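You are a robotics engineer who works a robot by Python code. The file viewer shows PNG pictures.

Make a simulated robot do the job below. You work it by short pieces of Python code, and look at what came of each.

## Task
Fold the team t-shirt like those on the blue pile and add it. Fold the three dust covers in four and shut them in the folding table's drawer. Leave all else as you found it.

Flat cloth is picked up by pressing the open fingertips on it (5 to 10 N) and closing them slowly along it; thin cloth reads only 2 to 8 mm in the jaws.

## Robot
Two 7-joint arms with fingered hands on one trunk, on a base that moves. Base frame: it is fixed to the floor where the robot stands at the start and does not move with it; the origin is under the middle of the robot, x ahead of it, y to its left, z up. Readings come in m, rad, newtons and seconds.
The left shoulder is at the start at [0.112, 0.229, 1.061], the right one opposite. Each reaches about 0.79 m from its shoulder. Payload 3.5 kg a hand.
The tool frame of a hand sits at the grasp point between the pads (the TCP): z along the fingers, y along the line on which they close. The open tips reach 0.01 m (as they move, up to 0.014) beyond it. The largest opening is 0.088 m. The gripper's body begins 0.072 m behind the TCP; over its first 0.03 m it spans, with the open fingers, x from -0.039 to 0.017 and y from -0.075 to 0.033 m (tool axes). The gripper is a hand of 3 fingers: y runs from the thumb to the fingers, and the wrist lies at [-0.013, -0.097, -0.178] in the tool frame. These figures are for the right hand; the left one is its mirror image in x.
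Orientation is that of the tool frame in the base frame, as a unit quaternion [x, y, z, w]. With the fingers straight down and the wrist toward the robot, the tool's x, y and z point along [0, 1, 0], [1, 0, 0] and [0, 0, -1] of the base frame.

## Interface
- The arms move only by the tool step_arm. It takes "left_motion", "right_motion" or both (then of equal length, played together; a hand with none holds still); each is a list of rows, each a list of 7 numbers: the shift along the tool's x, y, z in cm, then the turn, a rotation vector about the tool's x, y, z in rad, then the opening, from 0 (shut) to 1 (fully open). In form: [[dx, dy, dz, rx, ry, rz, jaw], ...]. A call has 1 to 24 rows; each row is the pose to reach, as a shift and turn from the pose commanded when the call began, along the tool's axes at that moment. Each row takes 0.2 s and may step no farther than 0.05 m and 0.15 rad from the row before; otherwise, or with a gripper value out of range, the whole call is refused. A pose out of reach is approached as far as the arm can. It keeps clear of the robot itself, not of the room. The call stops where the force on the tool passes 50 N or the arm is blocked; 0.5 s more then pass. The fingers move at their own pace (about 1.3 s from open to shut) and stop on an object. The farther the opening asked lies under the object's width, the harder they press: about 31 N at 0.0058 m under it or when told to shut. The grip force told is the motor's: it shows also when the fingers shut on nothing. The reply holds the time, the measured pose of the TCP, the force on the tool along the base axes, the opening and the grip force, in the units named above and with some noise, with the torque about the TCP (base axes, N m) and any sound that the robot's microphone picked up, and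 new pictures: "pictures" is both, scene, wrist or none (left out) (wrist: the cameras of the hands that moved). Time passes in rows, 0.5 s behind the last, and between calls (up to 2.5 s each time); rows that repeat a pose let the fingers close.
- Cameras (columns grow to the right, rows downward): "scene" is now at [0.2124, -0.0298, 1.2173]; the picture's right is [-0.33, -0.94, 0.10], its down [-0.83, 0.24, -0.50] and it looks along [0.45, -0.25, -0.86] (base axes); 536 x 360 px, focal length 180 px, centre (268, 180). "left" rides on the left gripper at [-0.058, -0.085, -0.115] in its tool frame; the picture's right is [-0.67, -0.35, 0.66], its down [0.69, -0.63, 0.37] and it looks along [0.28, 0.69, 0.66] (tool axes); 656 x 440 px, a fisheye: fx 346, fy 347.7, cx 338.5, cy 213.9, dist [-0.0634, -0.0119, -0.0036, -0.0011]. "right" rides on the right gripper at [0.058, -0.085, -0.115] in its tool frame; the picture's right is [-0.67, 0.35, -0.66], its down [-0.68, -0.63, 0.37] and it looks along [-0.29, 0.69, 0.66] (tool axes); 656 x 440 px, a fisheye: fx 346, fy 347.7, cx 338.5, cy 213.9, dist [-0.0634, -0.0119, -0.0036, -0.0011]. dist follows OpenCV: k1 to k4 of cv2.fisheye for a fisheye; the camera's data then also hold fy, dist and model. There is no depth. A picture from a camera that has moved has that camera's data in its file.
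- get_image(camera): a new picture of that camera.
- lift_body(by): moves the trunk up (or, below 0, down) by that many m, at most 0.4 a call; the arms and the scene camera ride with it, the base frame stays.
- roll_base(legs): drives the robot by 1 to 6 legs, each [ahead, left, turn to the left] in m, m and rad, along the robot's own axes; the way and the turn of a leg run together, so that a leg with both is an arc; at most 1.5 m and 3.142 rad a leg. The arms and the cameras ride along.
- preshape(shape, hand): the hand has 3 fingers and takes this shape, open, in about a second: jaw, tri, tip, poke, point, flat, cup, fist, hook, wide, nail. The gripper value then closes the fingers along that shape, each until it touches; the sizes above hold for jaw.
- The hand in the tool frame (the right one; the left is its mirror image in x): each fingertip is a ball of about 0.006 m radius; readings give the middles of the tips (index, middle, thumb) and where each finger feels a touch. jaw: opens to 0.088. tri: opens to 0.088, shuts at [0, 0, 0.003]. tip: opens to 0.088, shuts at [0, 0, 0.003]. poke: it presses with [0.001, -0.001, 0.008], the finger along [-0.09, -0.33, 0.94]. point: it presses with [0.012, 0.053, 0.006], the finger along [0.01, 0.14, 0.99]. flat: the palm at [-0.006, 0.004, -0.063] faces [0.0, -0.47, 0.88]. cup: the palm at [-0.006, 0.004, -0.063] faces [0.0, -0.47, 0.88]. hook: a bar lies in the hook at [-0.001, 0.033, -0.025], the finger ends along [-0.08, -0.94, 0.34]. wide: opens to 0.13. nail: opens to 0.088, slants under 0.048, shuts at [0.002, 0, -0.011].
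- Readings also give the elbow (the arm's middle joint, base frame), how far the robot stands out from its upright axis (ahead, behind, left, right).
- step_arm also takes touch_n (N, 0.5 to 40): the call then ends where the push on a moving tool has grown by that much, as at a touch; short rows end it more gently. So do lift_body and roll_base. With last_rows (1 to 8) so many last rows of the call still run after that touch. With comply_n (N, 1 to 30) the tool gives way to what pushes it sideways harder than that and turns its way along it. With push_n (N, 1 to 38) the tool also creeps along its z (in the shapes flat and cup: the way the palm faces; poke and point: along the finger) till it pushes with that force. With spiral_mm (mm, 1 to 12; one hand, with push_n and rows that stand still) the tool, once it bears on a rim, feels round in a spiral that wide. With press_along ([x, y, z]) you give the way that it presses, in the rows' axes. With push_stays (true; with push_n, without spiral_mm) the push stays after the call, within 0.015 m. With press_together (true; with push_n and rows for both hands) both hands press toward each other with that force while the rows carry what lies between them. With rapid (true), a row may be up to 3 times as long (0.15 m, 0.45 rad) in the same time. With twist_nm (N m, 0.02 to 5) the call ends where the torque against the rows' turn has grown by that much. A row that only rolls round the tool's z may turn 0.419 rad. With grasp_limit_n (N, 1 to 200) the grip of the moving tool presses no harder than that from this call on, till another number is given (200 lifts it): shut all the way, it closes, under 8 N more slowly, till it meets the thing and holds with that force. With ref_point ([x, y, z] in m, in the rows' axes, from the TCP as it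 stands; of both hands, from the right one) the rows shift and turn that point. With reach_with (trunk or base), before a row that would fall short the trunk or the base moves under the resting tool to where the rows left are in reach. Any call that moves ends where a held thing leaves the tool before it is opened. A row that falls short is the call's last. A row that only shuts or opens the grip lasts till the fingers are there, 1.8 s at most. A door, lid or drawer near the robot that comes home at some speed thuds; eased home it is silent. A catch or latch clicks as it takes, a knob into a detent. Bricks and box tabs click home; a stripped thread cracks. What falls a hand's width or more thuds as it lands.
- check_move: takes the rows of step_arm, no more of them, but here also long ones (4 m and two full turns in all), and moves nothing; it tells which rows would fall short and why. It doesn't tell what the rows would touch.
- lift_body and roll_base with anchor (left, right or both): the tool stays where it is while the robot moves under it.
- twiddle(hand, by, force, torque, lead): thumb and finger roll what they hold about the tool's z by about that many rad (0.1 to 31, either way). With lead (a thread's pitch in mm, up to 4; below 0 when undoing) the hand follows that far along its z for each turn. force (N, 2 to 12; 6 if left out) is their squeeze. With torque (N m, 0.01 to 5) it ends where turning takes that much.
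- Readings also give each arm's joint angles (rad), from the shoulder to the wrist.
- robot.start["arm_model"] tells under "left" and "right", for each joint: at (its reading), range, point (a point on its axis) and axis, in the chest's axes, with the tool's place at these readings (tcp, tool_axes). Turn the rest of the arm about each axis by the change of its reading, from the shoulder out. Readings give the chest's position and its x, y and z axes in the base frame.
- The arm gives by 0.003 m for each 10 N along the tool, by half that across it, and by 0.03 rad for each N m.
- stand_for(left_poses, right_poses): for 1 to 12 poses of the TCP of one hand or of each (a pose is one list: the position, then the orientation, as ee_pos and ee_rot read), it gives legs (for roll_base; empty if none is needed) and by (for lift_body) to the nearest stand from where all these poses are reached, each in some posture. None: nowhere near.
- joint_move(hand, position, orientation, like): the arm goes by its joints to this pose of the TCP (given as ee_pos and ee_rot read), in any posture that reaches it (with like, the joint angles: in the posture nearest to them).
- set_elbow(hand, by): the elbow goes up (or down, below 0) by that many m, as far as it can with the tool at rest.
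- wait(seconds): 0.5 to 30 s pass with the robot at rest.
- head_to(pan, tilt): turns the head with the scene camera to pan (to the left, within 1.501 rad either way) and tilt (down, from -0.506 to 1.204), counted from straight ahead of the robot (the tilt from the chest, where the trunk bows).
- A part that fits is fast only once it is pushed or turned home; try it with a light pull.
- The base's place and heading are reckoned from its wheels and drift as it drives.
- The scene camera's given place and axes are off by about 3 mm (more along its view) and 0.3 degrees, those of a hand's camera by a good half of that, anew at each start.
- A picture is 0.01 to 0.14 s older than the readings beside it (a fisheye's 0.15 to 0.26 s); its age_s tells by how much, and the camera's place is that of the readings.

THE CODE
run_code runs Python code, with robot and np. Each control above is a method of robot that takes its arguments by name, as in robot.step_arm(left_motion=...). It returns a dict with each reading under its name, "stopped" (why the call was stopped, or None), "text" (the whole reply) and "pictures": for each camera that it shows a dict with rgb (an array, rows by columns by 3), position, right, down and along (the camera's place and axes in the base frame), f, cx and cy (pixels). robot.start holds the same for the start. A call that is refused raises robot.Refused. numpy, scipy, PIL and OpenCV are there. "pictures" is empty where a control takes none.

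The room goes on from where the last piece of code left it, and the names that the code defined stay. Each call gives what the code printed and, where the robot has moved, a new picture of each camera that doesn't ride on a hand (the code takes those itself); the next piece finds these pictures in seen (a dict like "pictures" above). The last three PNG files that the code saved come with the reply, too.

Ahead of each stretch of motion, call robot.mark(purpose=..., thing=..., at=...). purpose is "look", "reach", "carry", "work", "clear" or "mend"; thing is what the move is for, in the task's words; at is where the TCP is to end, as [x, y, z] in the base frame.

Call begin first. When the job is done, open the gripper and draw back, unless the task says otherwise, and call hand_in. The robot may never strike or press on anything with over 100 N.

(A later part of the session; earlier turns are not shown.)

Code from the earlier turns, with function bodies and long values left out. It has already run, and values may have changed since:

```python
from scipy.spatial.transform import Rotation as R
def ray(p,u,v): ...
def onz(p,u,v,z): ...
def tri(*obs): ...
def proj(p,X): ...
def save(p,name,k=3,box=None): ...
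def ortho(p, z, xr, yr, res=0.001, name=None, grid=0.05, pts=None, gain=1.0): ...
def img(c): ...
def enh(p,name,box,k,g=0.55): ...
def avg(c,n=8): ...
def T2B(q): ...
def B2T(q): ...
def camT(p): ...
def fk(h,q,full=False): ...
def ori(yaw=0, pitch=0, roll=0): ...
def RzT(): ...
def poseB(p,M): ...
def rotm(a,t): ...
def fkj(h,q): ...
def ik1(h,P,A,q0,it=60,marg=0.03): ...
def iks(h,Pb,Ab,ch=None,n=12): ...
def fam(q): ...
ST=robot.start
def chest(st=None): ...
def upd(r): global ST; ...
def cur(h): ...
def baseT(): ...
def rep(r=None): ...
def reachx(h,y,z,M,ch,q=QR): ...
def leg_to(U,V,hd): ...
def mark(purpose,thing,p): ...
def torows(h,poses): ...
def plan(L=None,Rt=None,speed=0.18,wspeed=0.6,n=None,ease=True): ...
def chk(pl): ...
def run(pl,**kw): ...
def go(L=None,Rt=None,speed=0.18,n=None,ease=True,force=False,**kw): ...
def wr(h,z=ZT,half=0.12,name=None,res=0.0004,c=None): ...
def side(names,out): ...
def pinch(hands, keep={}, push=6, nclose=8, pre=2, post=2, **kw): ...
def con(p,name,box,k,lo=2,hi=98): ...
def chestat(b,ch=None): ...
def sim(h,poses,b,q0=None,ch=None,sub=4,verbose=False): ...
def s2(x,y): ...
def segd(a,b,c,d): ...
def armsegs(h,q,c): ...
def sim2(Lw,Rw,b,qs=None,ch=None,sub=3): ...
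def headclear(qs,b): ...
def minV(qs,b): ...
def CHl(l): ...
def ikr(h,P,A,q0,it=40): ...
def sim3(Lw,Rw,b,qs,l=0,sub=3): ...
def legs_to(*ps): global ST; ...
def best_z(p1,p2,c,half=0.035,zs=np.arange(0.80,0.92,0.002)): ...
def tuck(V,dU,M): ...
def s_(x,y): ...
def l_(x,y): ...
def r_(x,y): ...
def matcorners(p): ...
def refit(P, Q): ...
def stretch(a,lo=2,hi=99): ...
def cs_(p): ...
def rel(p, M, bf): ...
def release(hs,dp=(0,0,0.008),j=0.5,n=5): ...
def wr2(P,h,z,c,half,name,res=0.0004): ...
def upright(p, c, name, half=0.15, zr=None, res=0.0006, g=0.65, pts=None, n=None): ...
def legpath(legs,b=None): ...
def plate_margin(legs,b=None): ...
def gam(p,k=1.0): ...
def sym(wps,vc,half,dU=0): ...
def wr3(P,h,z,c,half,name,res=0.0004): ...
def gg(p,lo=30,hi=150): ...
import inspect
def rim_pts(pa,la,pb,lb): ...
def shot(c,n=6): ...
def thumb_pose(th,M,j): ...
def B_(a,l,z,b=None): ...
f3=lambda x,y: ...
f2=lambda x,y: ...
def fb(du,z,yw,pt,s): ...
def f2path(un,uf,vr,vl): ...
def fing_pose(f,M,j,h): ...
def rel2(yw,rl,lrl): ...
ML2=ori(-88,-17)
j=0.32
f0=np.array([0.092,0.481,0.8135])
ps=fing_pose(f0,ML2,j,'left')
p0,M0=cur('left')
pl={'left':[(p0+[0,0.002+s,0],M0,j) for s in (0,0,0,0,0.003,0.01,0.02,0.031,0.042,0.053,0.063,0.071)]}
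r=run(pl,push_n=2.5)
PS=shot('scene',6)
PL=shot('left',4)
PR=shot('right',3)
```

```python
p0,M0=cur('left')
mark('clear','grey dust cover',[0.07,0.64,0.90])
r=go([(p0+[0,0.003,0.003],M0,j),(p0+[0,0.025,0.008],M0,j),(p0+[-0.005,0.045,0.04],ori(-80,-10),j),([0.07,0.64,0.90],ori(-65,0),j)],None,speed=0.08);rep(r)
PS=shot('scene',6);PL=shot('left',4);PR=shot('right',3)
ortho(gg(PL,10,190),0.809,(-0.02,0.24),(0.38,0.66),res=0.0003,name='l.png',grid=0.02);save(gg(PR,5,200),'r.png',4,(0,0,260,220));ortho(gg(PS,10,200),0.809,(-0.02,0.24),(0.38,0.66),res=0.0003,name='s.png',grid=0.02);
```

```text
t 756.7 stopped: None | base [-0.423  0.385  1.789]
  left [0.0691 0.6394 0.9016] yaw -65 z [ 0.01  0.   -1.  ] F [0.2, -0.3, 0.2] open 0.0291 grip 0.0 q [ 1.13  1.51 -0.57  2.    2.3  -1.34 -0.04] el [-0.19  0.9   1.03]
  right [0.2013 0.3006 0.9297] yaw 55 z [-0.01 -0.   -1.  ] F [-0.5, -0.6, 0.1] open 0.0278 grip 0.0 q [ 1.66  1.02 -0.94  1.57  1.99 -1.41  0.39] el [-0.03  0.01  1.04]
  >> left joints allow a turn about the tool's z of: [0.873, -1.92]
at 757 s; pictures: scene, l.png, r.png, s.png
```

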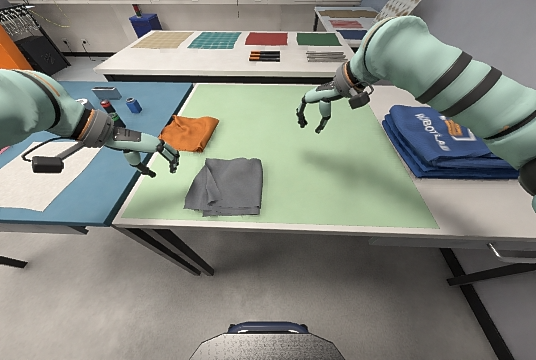

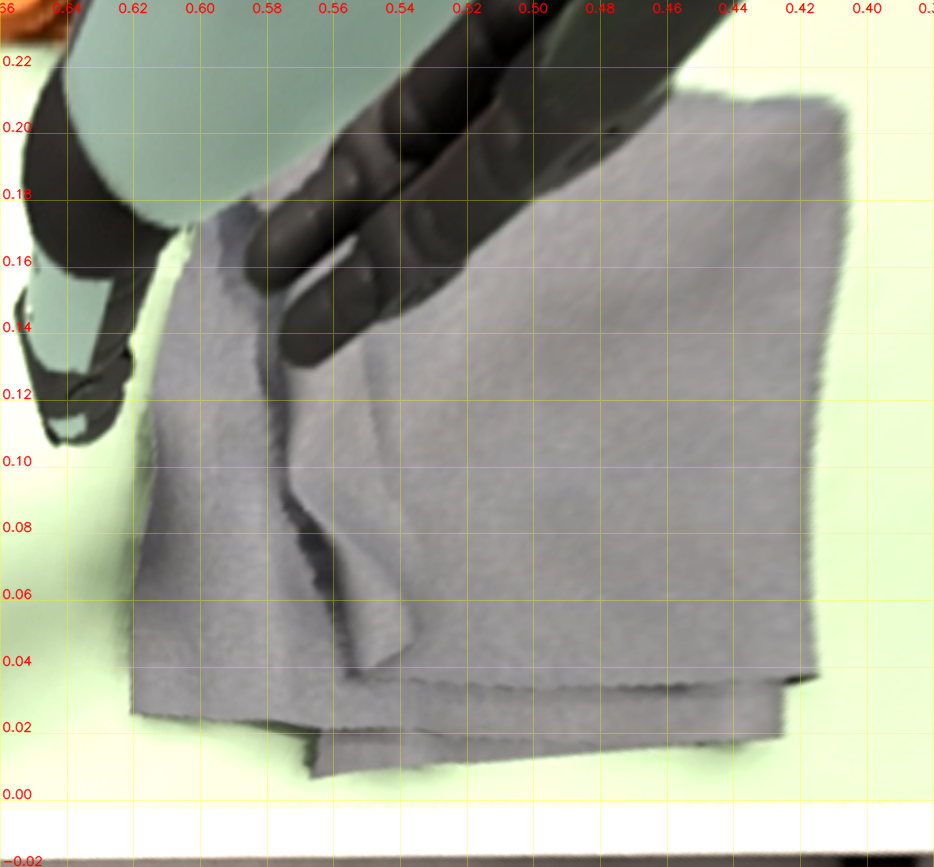

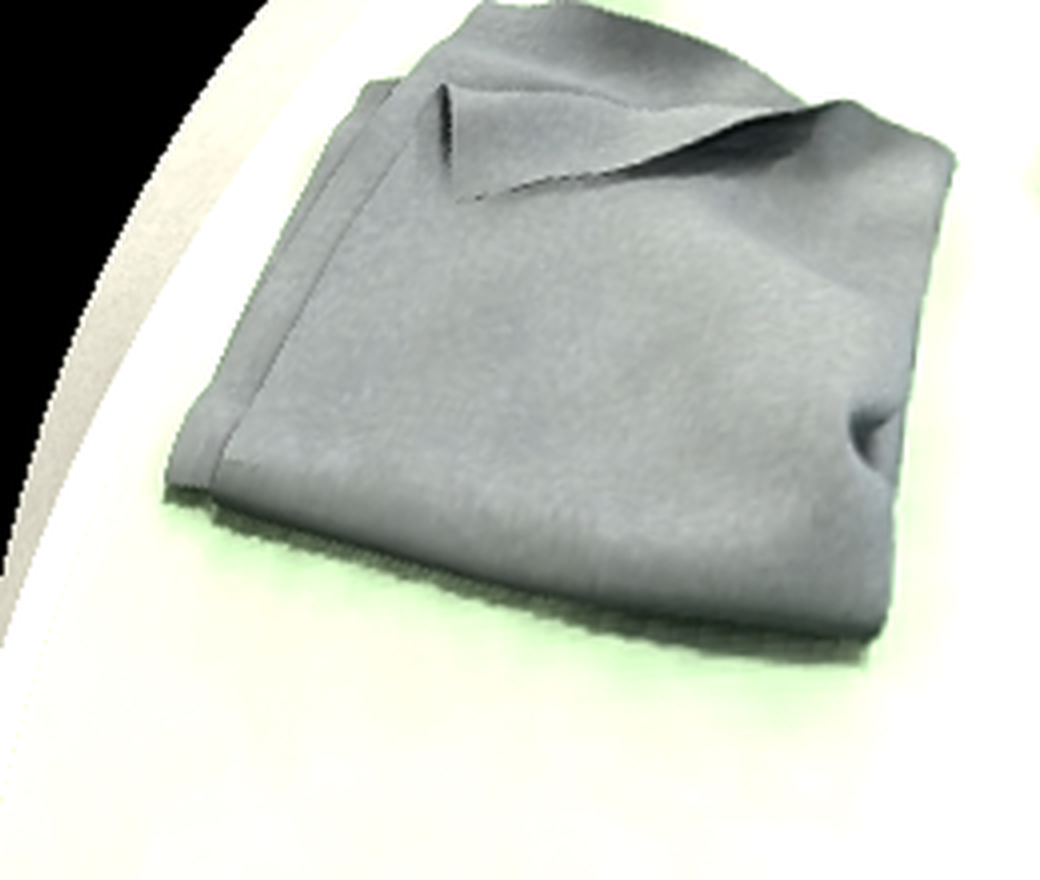

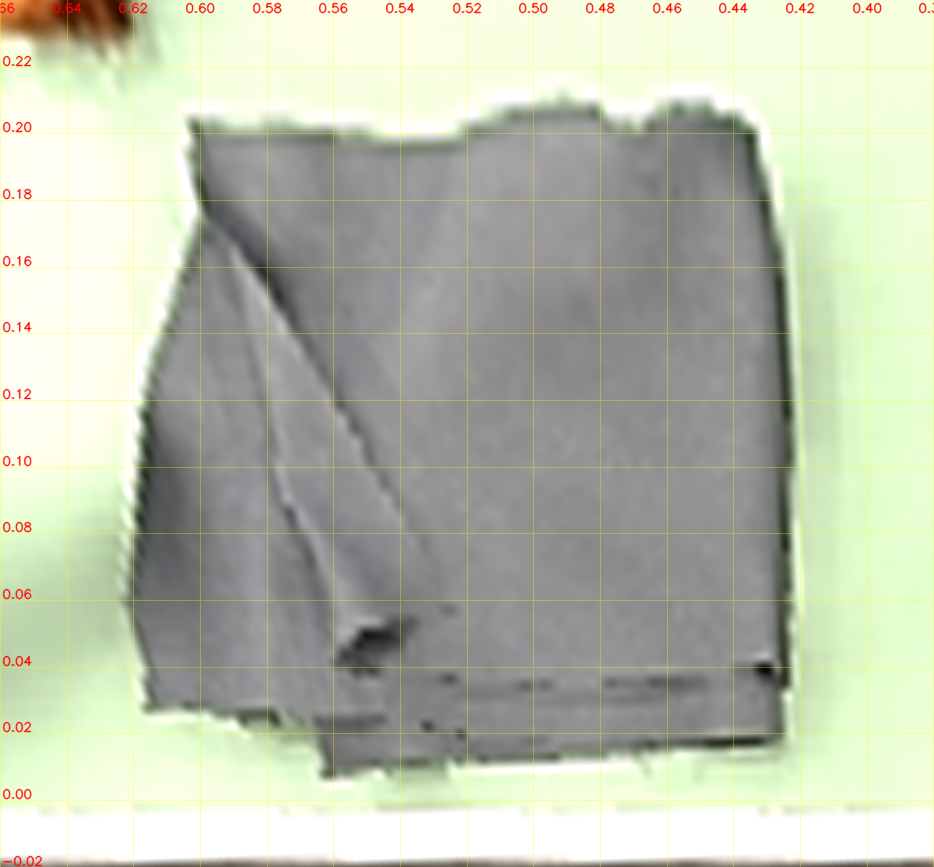

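```python
M3=ori(-80,-20);j=0.36
F=lambda u,v,z,M=M3:(fing_pose([u,v,z],M,j,'left'),M,j)
Lw=[F(0.115,0.565,0.865,ori(-75,-12)),F(0.14,0.532,0.832),F(0.136,0.536,0.8155),F(0.128,0.565,0.8148),F(0.112,0.586,0.815),F(0.075,0.593,0.815),F(0.045,0.60,0.8155)]
mark('work','grey dust cover',Lw[-1][0])
r=go(Lw,None,speed=0.06);rep(r)
PS=shot('scene',6);PL=shot('left',4);PR=shot('right',3)
ortho(gg(PL,10,190),0.809,(-0.02,0.24),(0.38,0.66),res=0.0003,name='l.png',grid=0.02);save(gg(PR,5,200),'r.png',4,(0,0,260,220));ortho(gg(PS,10,200),0.809,(-0.02,0.24),(0.38,0.66),res=0.0003,name='s.png',grid=0.02);
```

```text
t 761.9 stopped: None | base [-0.423  0.385  1.789]
  left [0.0407 0.6204 0.8246] yaw -80 z [-0.07  0.34 -0.94] F [-0.1, 0.3, -0.9] open 0.0314 grip 0.1 q [ 1.31  1.31 -0.87  2.05  2.17 -1.64  0.08] el [-0.14  0.87  1.01]
  right [0.2014 0.3005 0.9296] yaw 55 z [-0.01 -0.   -1.  ] F [0.4, 0.4, 1.0] open 0.0278 grip 0.1 q [ 1.66  1.02 -0.94  1.57  1.99 -1.41  0.39] el [-0.03  0.01  1.04]
  >> left joints allow a turn about the tool's z of: [1.047, -1.92]
at 762 s; pictures: scene, l.png, r.png, s.png
```

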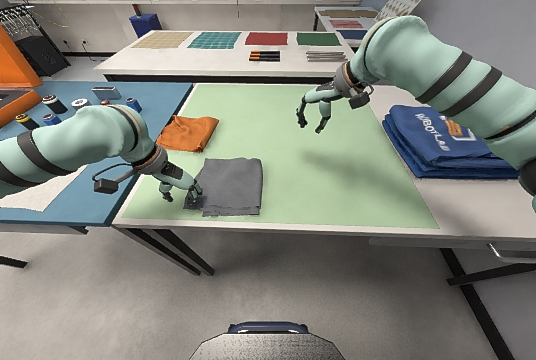

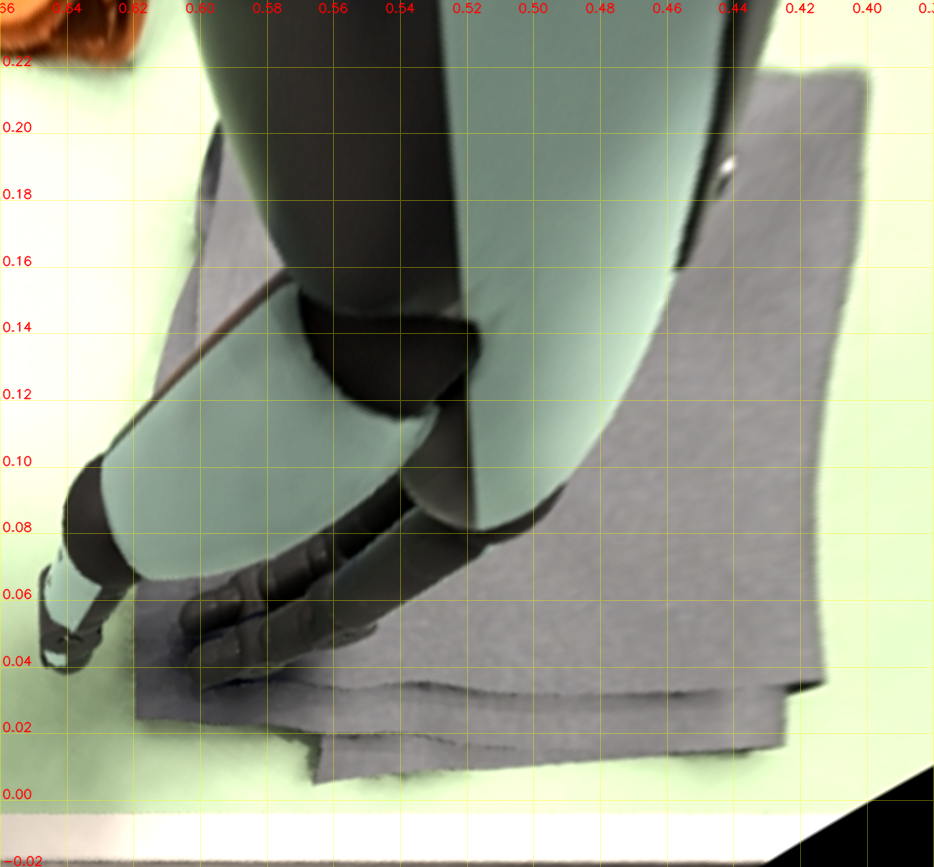

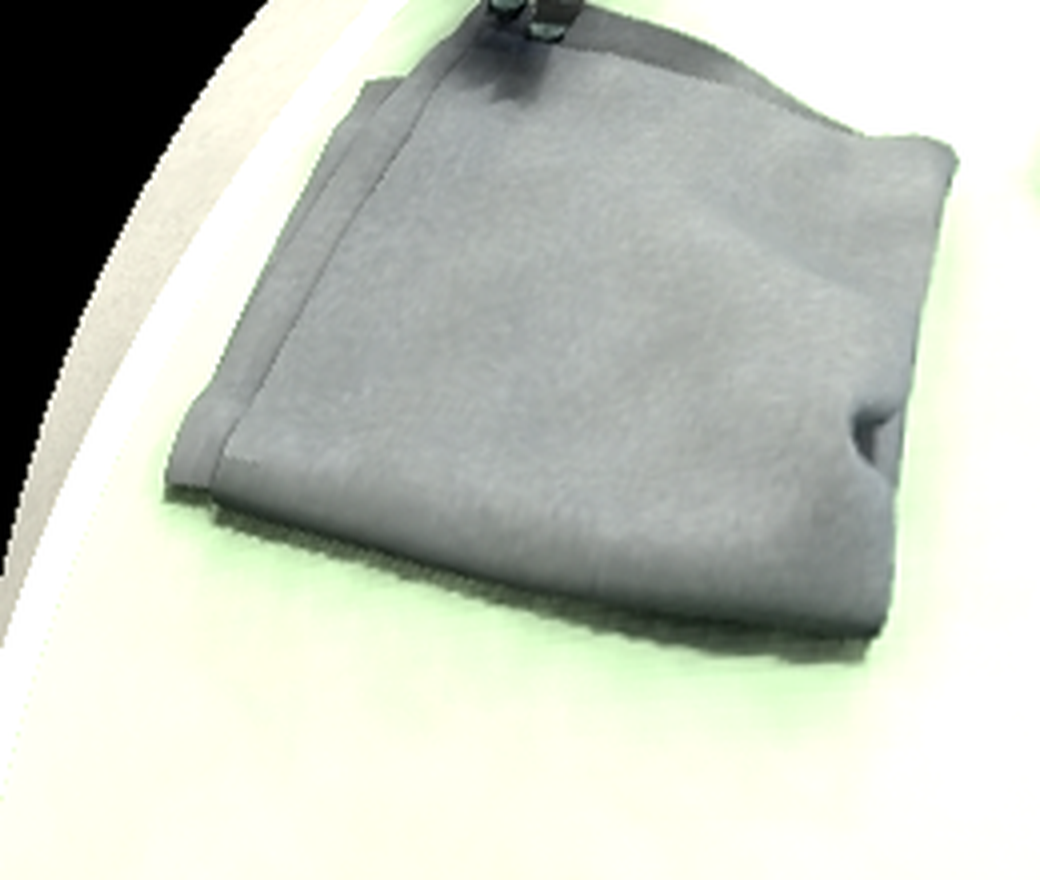

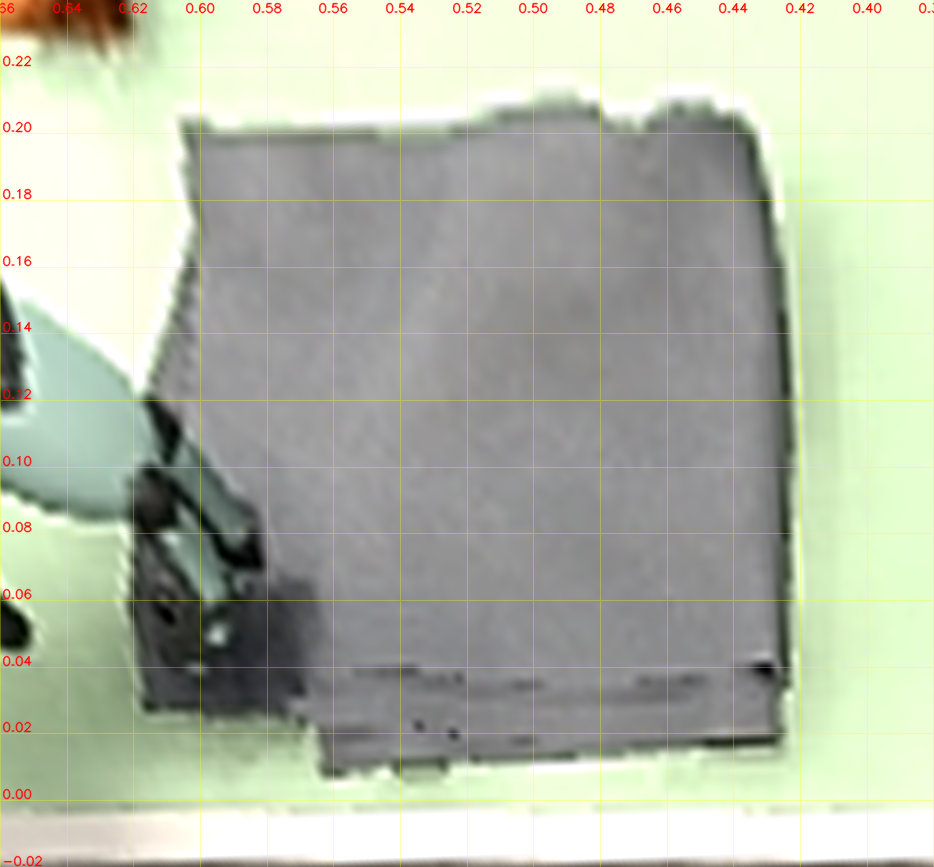

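```python
PS=shot('scene',16);save(PS,'s.png',12,(430,75,536,130))
print(ST['stands out'],ST['trunk travel left (down, up)'],ST['chest position'],ST['chest axes'])
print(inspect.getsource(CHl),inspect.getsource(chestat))
for l in (0,-0.05,-0.1,-0.15,-0.2): c=CHl(l);print(l,c['p'].round(3),c['A'][:,0].round(3))
```

```text
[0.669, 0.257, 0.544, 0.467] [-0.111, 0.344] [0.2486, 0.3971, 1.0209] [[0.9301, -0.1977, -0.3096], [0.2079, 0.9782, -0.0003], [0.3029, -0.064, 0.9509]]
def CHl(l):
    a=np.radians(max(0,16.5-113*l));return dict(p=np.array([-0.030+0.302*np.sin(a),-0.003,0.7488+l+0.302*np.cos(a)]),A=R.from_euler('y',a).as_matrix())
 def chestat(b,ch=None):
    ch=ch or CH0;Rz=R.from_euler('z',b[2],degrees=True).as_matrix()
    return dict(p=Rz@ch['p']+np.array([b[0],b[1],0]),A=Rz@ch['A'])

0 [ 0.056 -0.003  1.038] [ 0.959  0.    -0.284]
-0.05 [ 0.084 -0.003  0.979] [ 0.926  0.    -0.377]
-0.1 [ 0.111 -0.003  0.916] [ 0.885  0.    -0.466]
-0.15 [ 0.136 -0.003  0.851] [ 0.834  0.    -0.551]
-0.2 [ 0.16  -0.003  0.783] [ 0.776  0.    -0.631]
at 762 s; pictures: s.png
```

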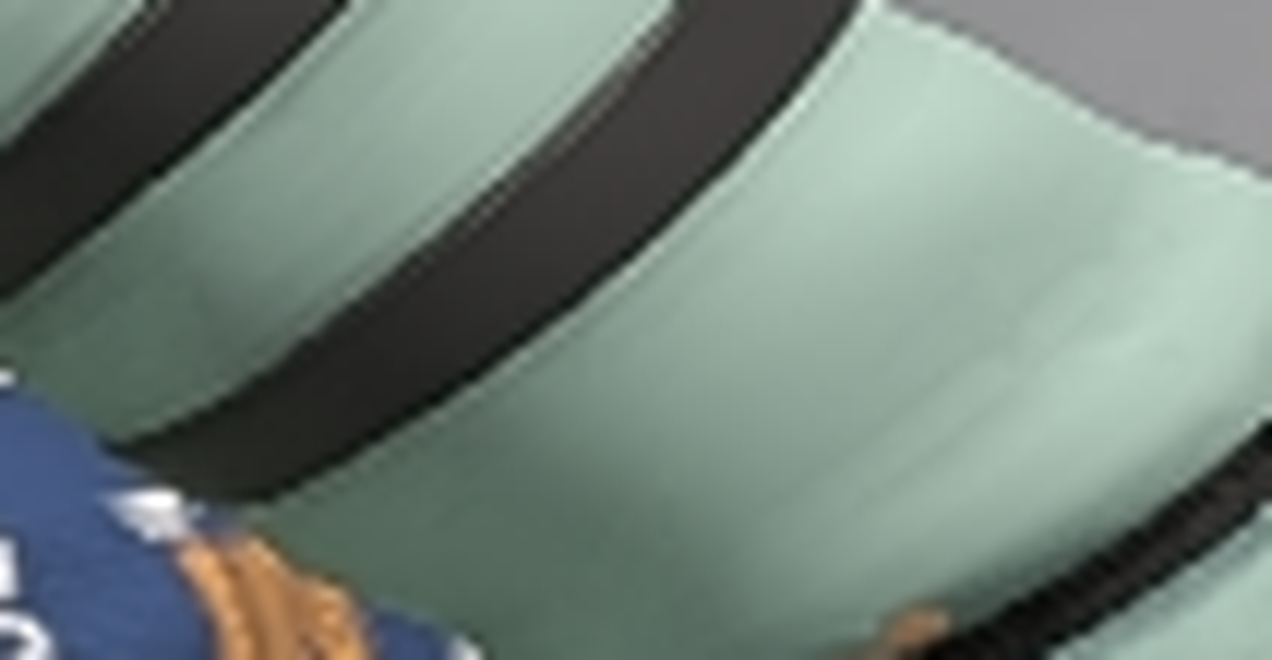

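```python
q0={h:np.array(ST[h+'_joint angles']) for h in('left','right')}
def pm(b):
    h=np.radians(b[2]);m=9
    for x,y in [(0.19,s) for s in np.linspace(-0.15,0.15,7)]:
        U=b[0]+x*np.cos(h)-y*np.sin(h);V=b[1]+x*np.sin(h)+y*np.cos(h)
        m=min(m,(-0.05 if -0.37<V<-0.14 else -0.015)-U)
    return round(m,3)
for b in [(-0.275,-0.2,5),(-0.29,-0.2,15),(-0.30,-0.24,20),(-0.31,-0.28,30),(-0.31,-0.32,40),(-0.315,-0.36,50)]:
    for l in (-0.022,-0.07):
        out=[]
        for tgt,M in [([0.52,-0.50,0.815],ori(0,0)),([0.56,-0.48,0.815],ori(0,10)),([0.60,-0.45,0.815],ori(0,15)),([0.65,-0.39,0.815],ori(10,25))]:
            L=(B_(0.5,0.2,1.0,b),ori(b[2]-30))
            s,q=sim3([L]*3,[(np.array([0.28,-0.46,1.0]),ori(10,10)),(np.array(tgt)+[-0.05,0,0.1],M),(np.array(tgt),M)],b,q0,l)
            out.append((s['err'],s['minV'],round(q['right'][3],2)))
        print(b,l,pm(b),out)
```

```text
(-0.275, -0.2, 5) -0.022 0.023 [(0.0, -0.76, np.float64(0.86)), (0.0, -0.76, np.float64(0.77)), (0.001, -0.76, np.float64(0.19)), (0.055, -0.76, np.float64(0.37))]
(-0.275, -0.2, 5) -0.07 0.023 [(0.0, -0.75, np.float64(1.08)), (0.0, -0.75, np.float64(1.03)), (0.0, -0.75, np.float64(0.82)), (0.001, -0.75, np.float64(0.19))]
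(-0.29, -0.2, 15) -0.022 0.018 [(0.0, -0.73, np.float64(1.0)), (0.0, -0.73, np.float64(0.94)), (0.0, -0.73, np.float64(0.69)), (0.015, -0.73, np.float64(0.29))]
(-0.29, -0.2, 15) -0.07 0.018 [(0.0, -0.73, np.float64(1.18)), (0.0, -0.73, np.float64(1.14)), (0.0, -0.73, np.float64(0.98)), (0.0, -0.73, np.float64(0.68))]
(-0.3, -0.24, 20) -0.022 0.02 [(0.0, -0.75, np.float64(1.09)), (0.0, -0.75, np.float64(1.02)), (0.0, -0.75, np.float64(0.79)), (0.006, -0.75, np.float64(0.19))]
(-0.3, -0.24, 20) -0.07 0.02 [(0.0, -0.75, np.float64(1.24)), (0.0, -0.75, np.float64(1.21)), (0.0, -0.75, np.float64(1.04)), (0.0, -0.75, np.float64(0.77))]
(-0.31, -0.28, 30) -0.022 0.02 [(0.0, -0.76, np.float64(1.22)), (0.0, -0.76, np.float64(1.16)), (0.0, -0.76, np.float64(0.97)), (0.0, -0.76, np.float64(0.6))]
(-0.31, -0.28, 30) -0.07 0.02 [(0.0, -0.75, np.float64(1.34)), (0.0, -0.75, np.float64(1.31)), (0.0, -0.75, np.float64(1.16)), (0.0, -0.75, np.float64(0.93))]
(-0.31, -0.32, 40) -0.022 0.018 [(0.004, -0.76, np.float64(1.36)), (0.004, -0.76, np.float64(1.3)), (0.004, -0.76, np.float64(1.14)), (0.004, -0.76, np.float64(0.86))]
(-0.31, -0.32, 40) -0.07 0.018 [(0.0, -0.75, np.float64(1.44)), (0.0, -0.75, np.float64(1.41)), (0.0, -0.75, np.float64(1.28)), (0.0, -0.75, np.float64(1.08))]
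(-0.315, -0.36, 50) -0.022 0.028 [(0.037, -0.75, np.float64(1.41)), (0.037, -0.74, np.float64(1.36)), (0.037, -0.75, np.float64(1.2)), (0.037, -0.74, np.float64(0.94))]
(-0.315, -0.36, 50) -0.07 0.028 [(0.013, -0.72, np.float64(1.46)), (0.014, -0.72, np.float64(1.44)), (0.01, -0.71, np.float64(1.31)), (0.01, -0.71, np.float64(1.11))]
at 762 s; pictures: none, as the robot has not moved
```

```python
bf=(-0.295,-0.14,15)
legs=legs_to(bf);print(legs,plate_margin(legs),min(pm(b) for b in legpath(legs)))
pRt,MRt=rel([0.39,-0.45,1.01],ori(0,5),bf);pLt=B_(0.50,0.20,1.0);MLt=ori(-35)
pL,ML=cur('left')
Lw=[(pL+[0,0.0,0.05],ori(-72,-12),0.4),(pLt,MLt,0.4)];Rw=[([0.20,0.21,0.96],ori(40),0.4),(pRt,MRt,0.4)]
s,q=sim3([cur('left')]+Lw,[cur('right')]+Rw,baseT(),q0,-0.022);print(s,pRt)
c=chestat(bf,CHl(-0.022));print([(np.round(a[0],2),np.round(a[1],2)) for a in armsegs('right',q['right'],c)][:3])
mark('reach','green dust cover',[0.39,-0.45,1.01])
r=go(Lw,Rw,speed=0.2);rep(r)
b=baseT();el=B2T(ST['right_elbow'])-[b[0],b[1],0];el=R.from_euler('z',bf[2]-b[2],degrees=True).apply(el)+[bf[0],bf[1],0];print('elbow there',el)
PS=shot('scene',8);ortho(gg(PS,10,200),0.809,(-0.02,0.46),(0.36,0.84),res=0.0005,name='s.png',grid=0.05);
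```

```text
[[0.05018530206545999, -0.5391433931839595, 0.2305698251512382]] 0.026 0.023
{'err': 0.0, 'clear': 0.274, 'el': 1.01, 'head': 0.206, 'minV': -0.19} [ 0.173  -0.0735  1.01  ]
[(array([-0.11, -0.34,  1.01]), array([ 0.03, -0.59,  1.1 ])), (array([ 0.03, -0.59,  1.1 ]), array([ 0.28, -0.46,  1.18])), (array([ 0.28, -0.46,  1.18]), array([ 0.36, -0.45,  1.09]))]
t 764.8 stopped: None | base [-0.423  0.385  1.789]
  left [0.0691 0.5972 1.0009] yaw -35 z [-0. -0. -1.] F [0.0, 0.7, -0.2] open 0.0348 grip 0.1 q [ 1.61  1.51 -0.75  2.1   2.14 -1.52  0.87] el [-0.17  0.89  1.09]
  right [ 0.17   -0.0767  1.0066] yaw -13 z [ 0.08 -0.02 -1.  ] F [0.3, -0.3, -0.2] open 0.0341 grip 0.1 q [ 1.48  1.84 -0.89  1.66  1.87 -1.37  0.98] el [-0.22 -0.12  1.11]
  >> left joints allow a turn about the tool's z of: [1.047, -2.269]
  >> right joints allow a turn about the tool's z of: [1.396, -1.571]
elbow there [ 0.0185 -0.5872  1.1069]
at 765 s; pictures: scene, s.png
```

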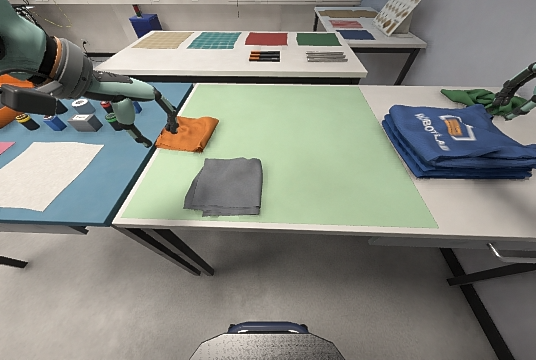

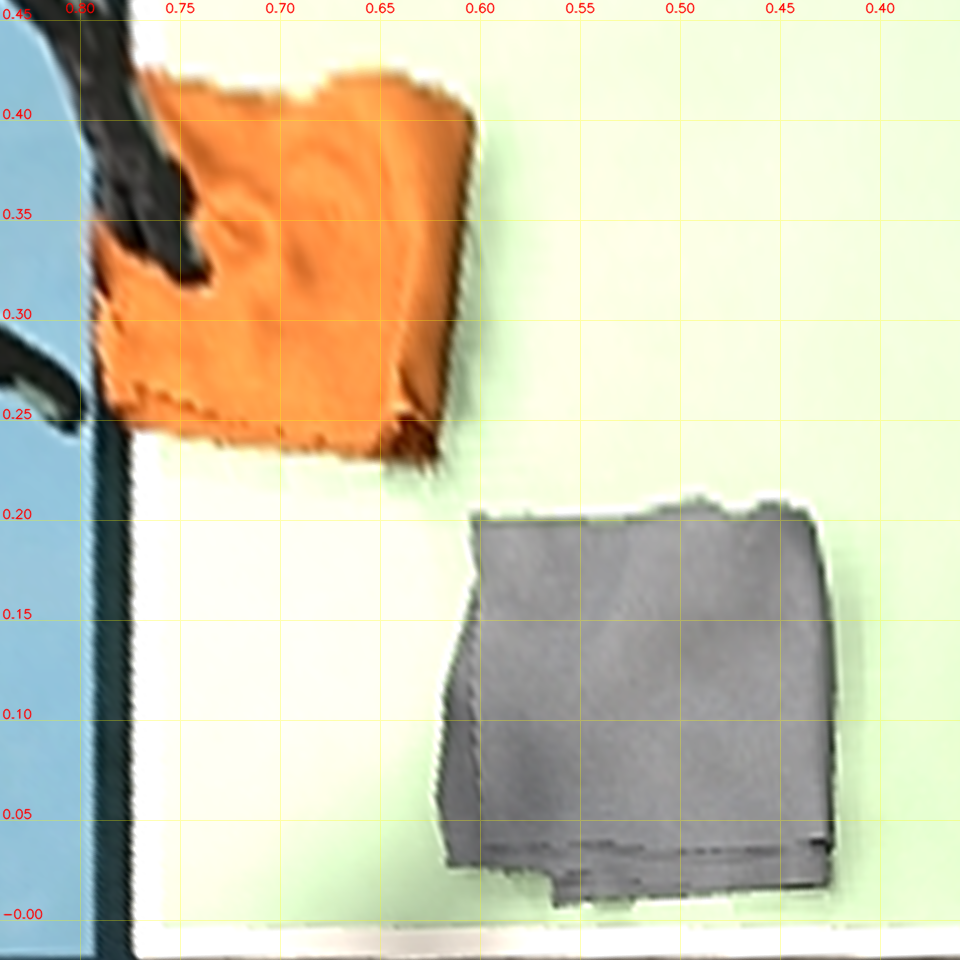

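```python
legs=legs_to(bf)
r=upd(robot.roll_base(legs=legs));rep(r)
mark('look','green dust cover',cur('right')[0])
r=upd(robot.head_to(pan=-0.55,tilt=0.45))
PS=shot('scene',10);PR=shot('right',6)
save(PS,'s.png',3);save(PR,'r.png',2)
```

```text
t 768.3 stopped: None | base [-0.296 -0.122 15.311]
  left [0.1387 0.1887 1.0007] yaw -23 z [-0. -0. -1.] F [-0.2, 0.5, -0.1] open 0.0348 grip 0.1 q [ 1.61  1.5  -0.75  2.1   2.14 -1.52  0.87] el [-0.15  0.42  1.09]
  right [ 0.3904 -0.4448  1.0074] yaw -0 z [ 0.09  0.   -1.  ] F [-0.3, -0.2, -0.3] open 0.0341 grip 0.0 q [ 1.48  1.84 -0.89  1.66  1.86 -1.37  0.98] el [ 0.02 -0.57  1.11]
at 770 s; pictures: scene, s.png, r.png
```

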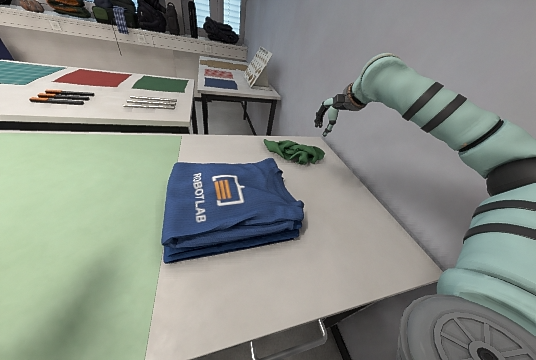

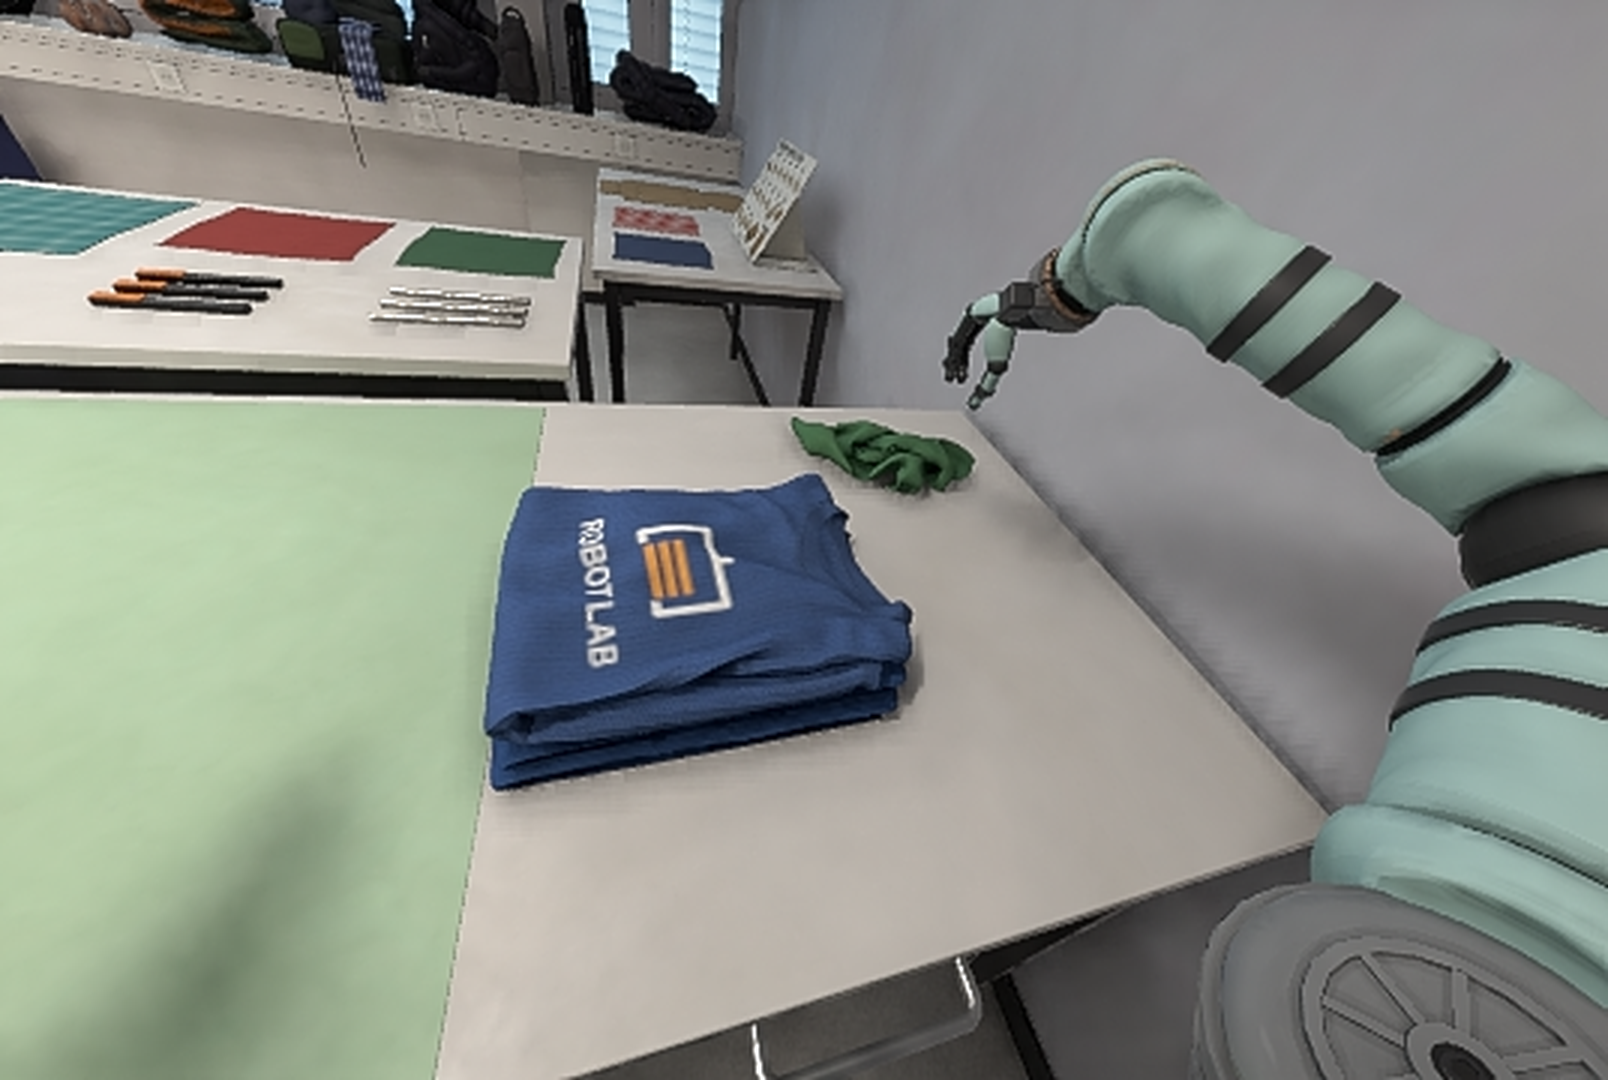

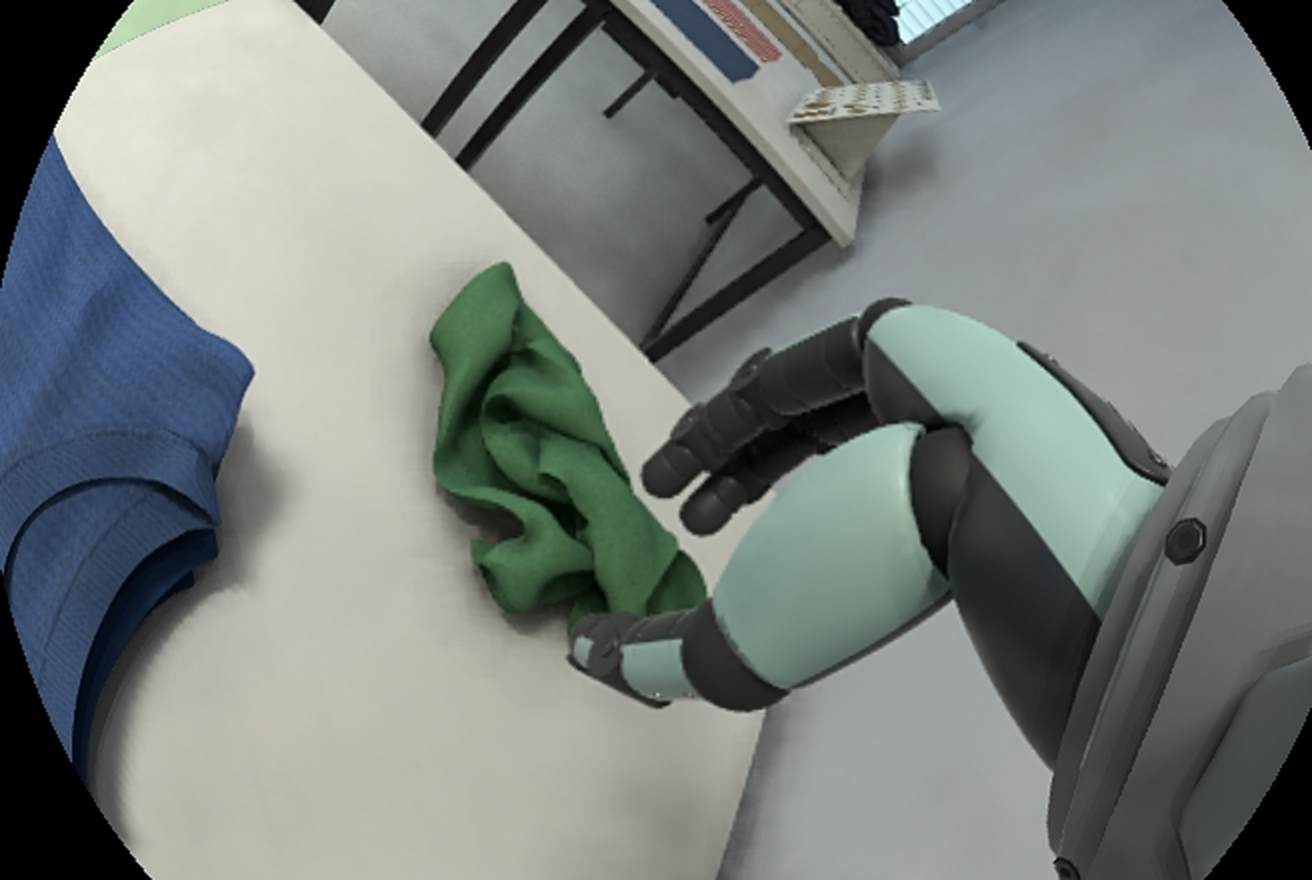

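```python
PR=shot('right',16);PS=shot('scene',20)
def gn(p,lo=10,hi=150):
    q=dict(p);q['rgb']=(np.clip((p['rgb'].astype(float)-lo)/(hi-lo),0,1)**0.8*255).astype(np.uint8);return q
save(gn(PR),'r.png',7,(200,120,370,330));save(gn(PS),'s.png',18,(255,130,335,175))
ortho(gn(PR),0.815,(0.44,0.74),(-0.70,-0.30),res=0.0004,name='l.png',grid=0.05);
print(onz(PS,*f3(545,408),0.802),onz(PS,*f3(437,1075),0.802),onz(PS,*f3(962,412),0.801),onz(PS,*f3(1325,812),0.801))
```

```text
[0.705  0.0003 0.802 ] [0.0038 0.0016 0.802 ] [ 0.7173 -0.6955  0.801 ] [-0.001  -0.6909  0.801 ]
at 770 s; pictures: r.png, s.png, l.png
```

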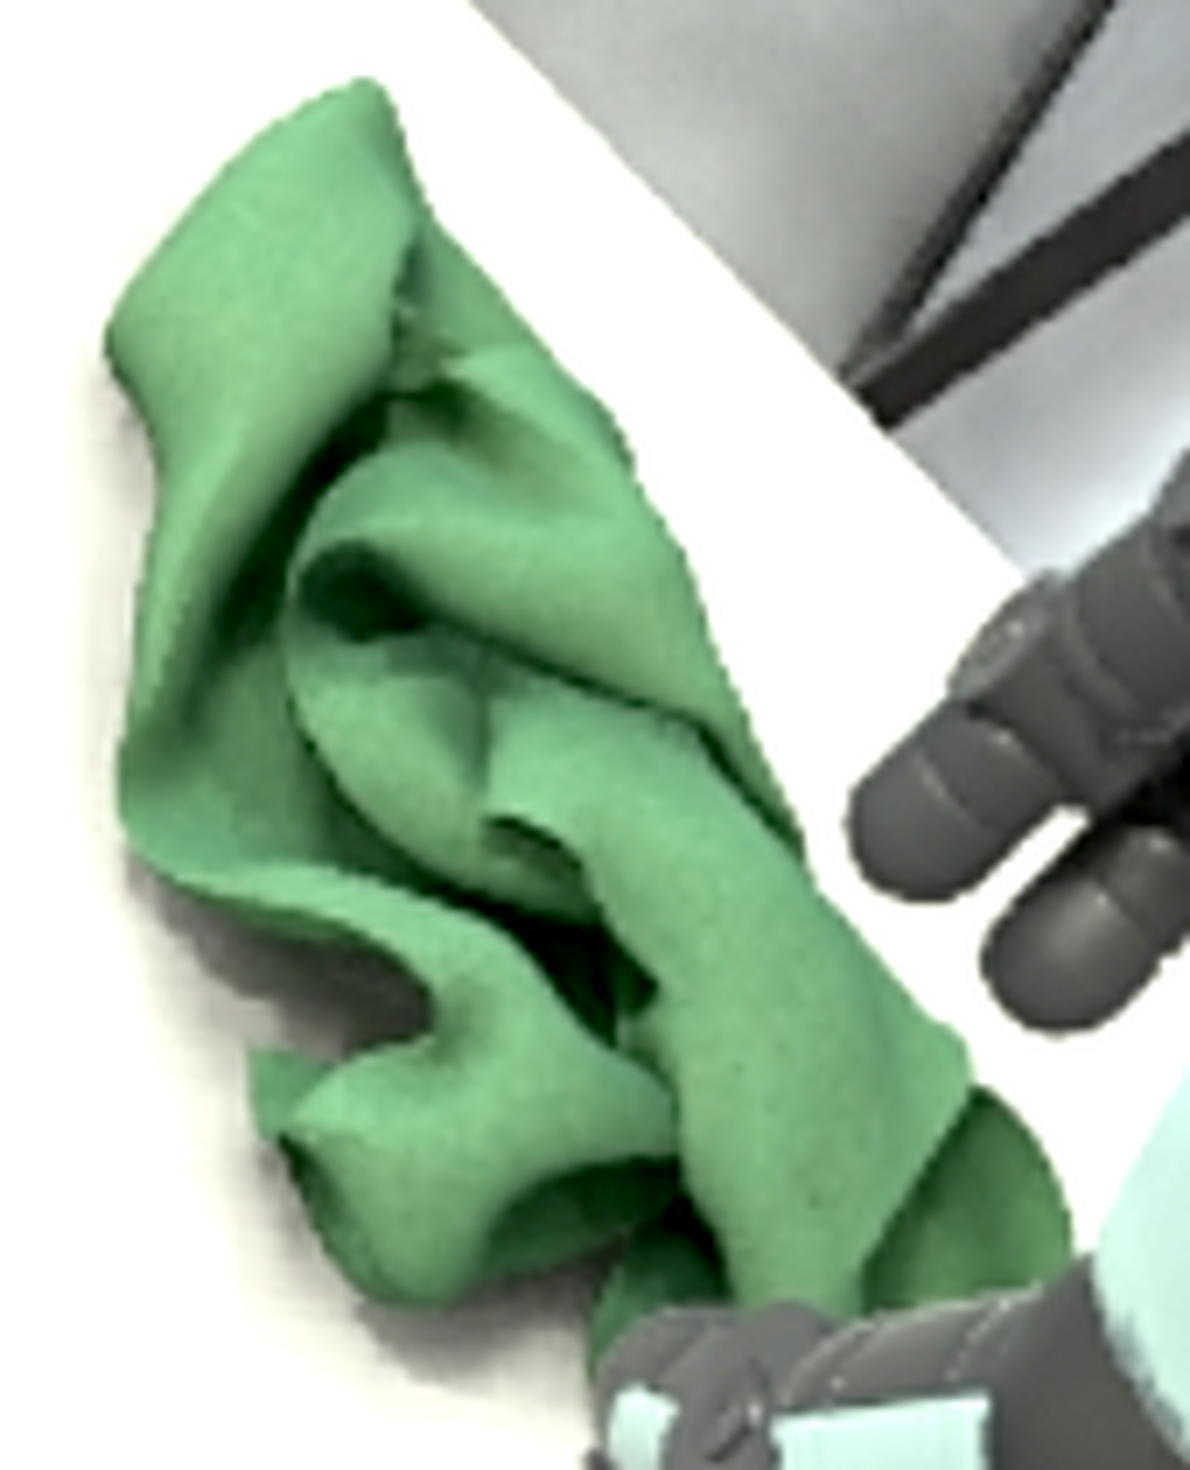

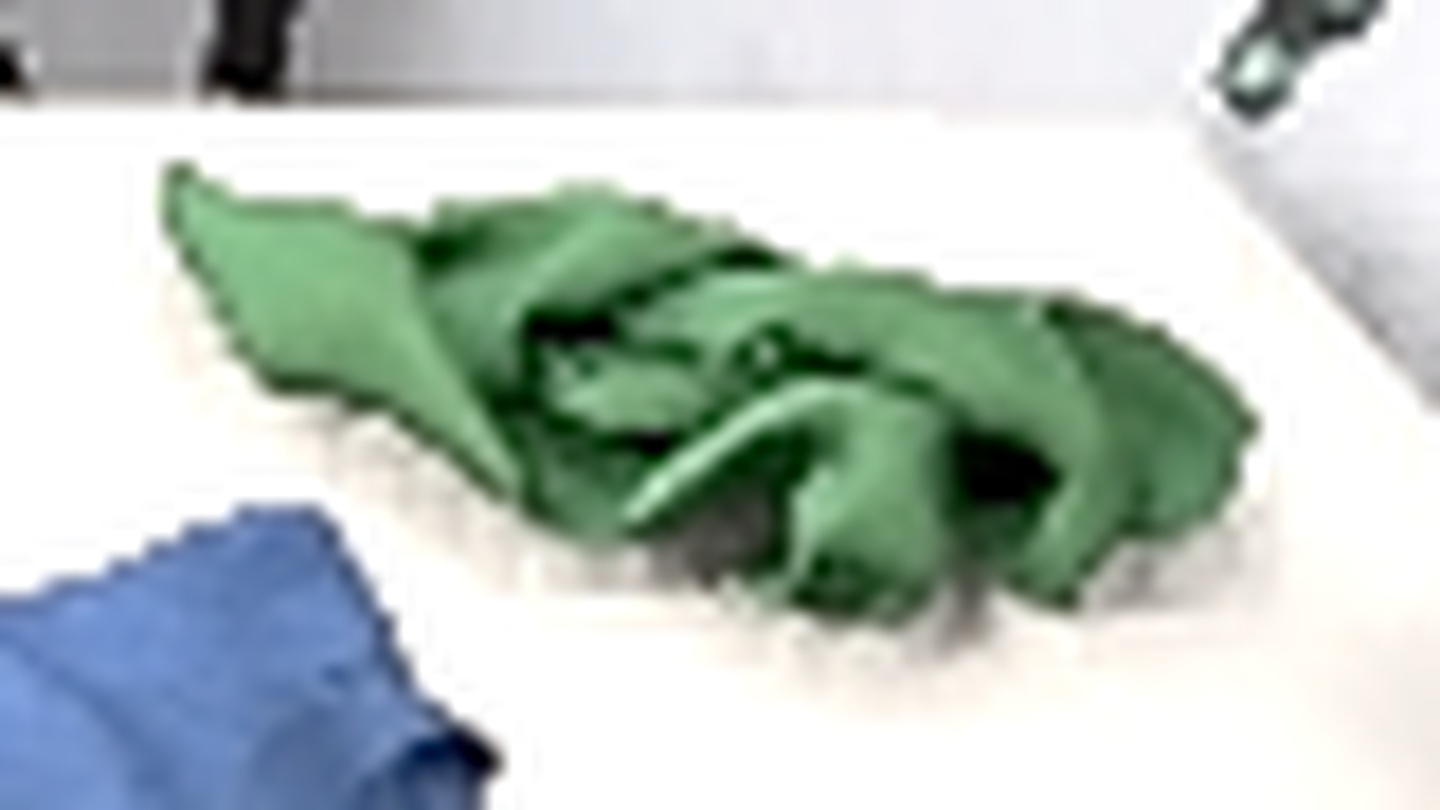

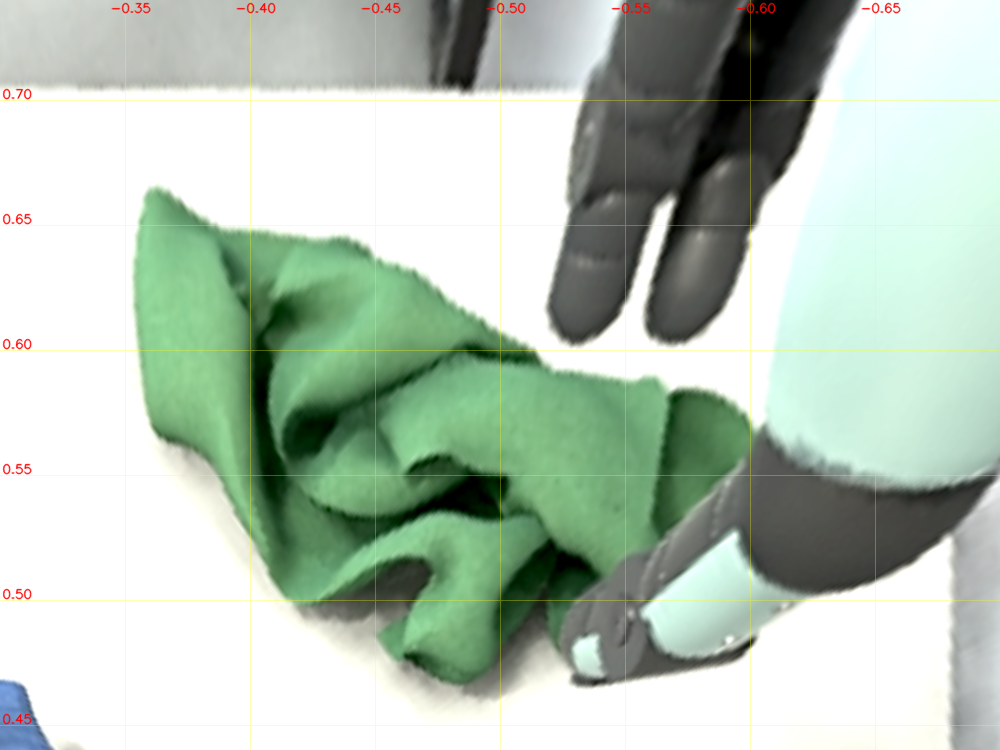

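```python
PR0=PR;PS0=PS
mark('reach','green dust cover',[0.52,-0.47,0.84])
r=go(None,[([0.485,-0.485,0.925],ori(-15,12),0.4)],speed=0.12);rep(r)
PR=shot('right',12)
save(gn(PR),'r.png',4,(120,60,420,360));ortho(gn(PR),0.825,(0.44,0.70),(-0.64,-0.34),res=0.0003,name='l.png',grid=0.02);
```

```text
t 771.5 stopped: None | base [-0.296 -0.121 15.311]
  left [0.1376 0.1901 1.0015] yaw -22 z [-0. -0. -1.] F [-0.5, -0.1, -0.2] open 0.0348 grip 0.1 q [ 1.62  1.51 -0.75  2.1   2.14 -1.52  0.87] el [-0.16  0.42  1.09]
  right [ 0.4846 -0.4865  0.9255] yaw -15 z [ 0.2  -0.05 -0.98] F [0.3, -0.1, 0.0] open 0.0341 grip 0.0 q [ 1.36  1.6  -0.96  1.38  1.42 -1.15  1.15] el [ 0.07 -0.55  1.06]
  >> right joints allow a turn about the tool's z of: [1.571, -1.222]
at 772 s; pictures: scene, r.png, l.png
```

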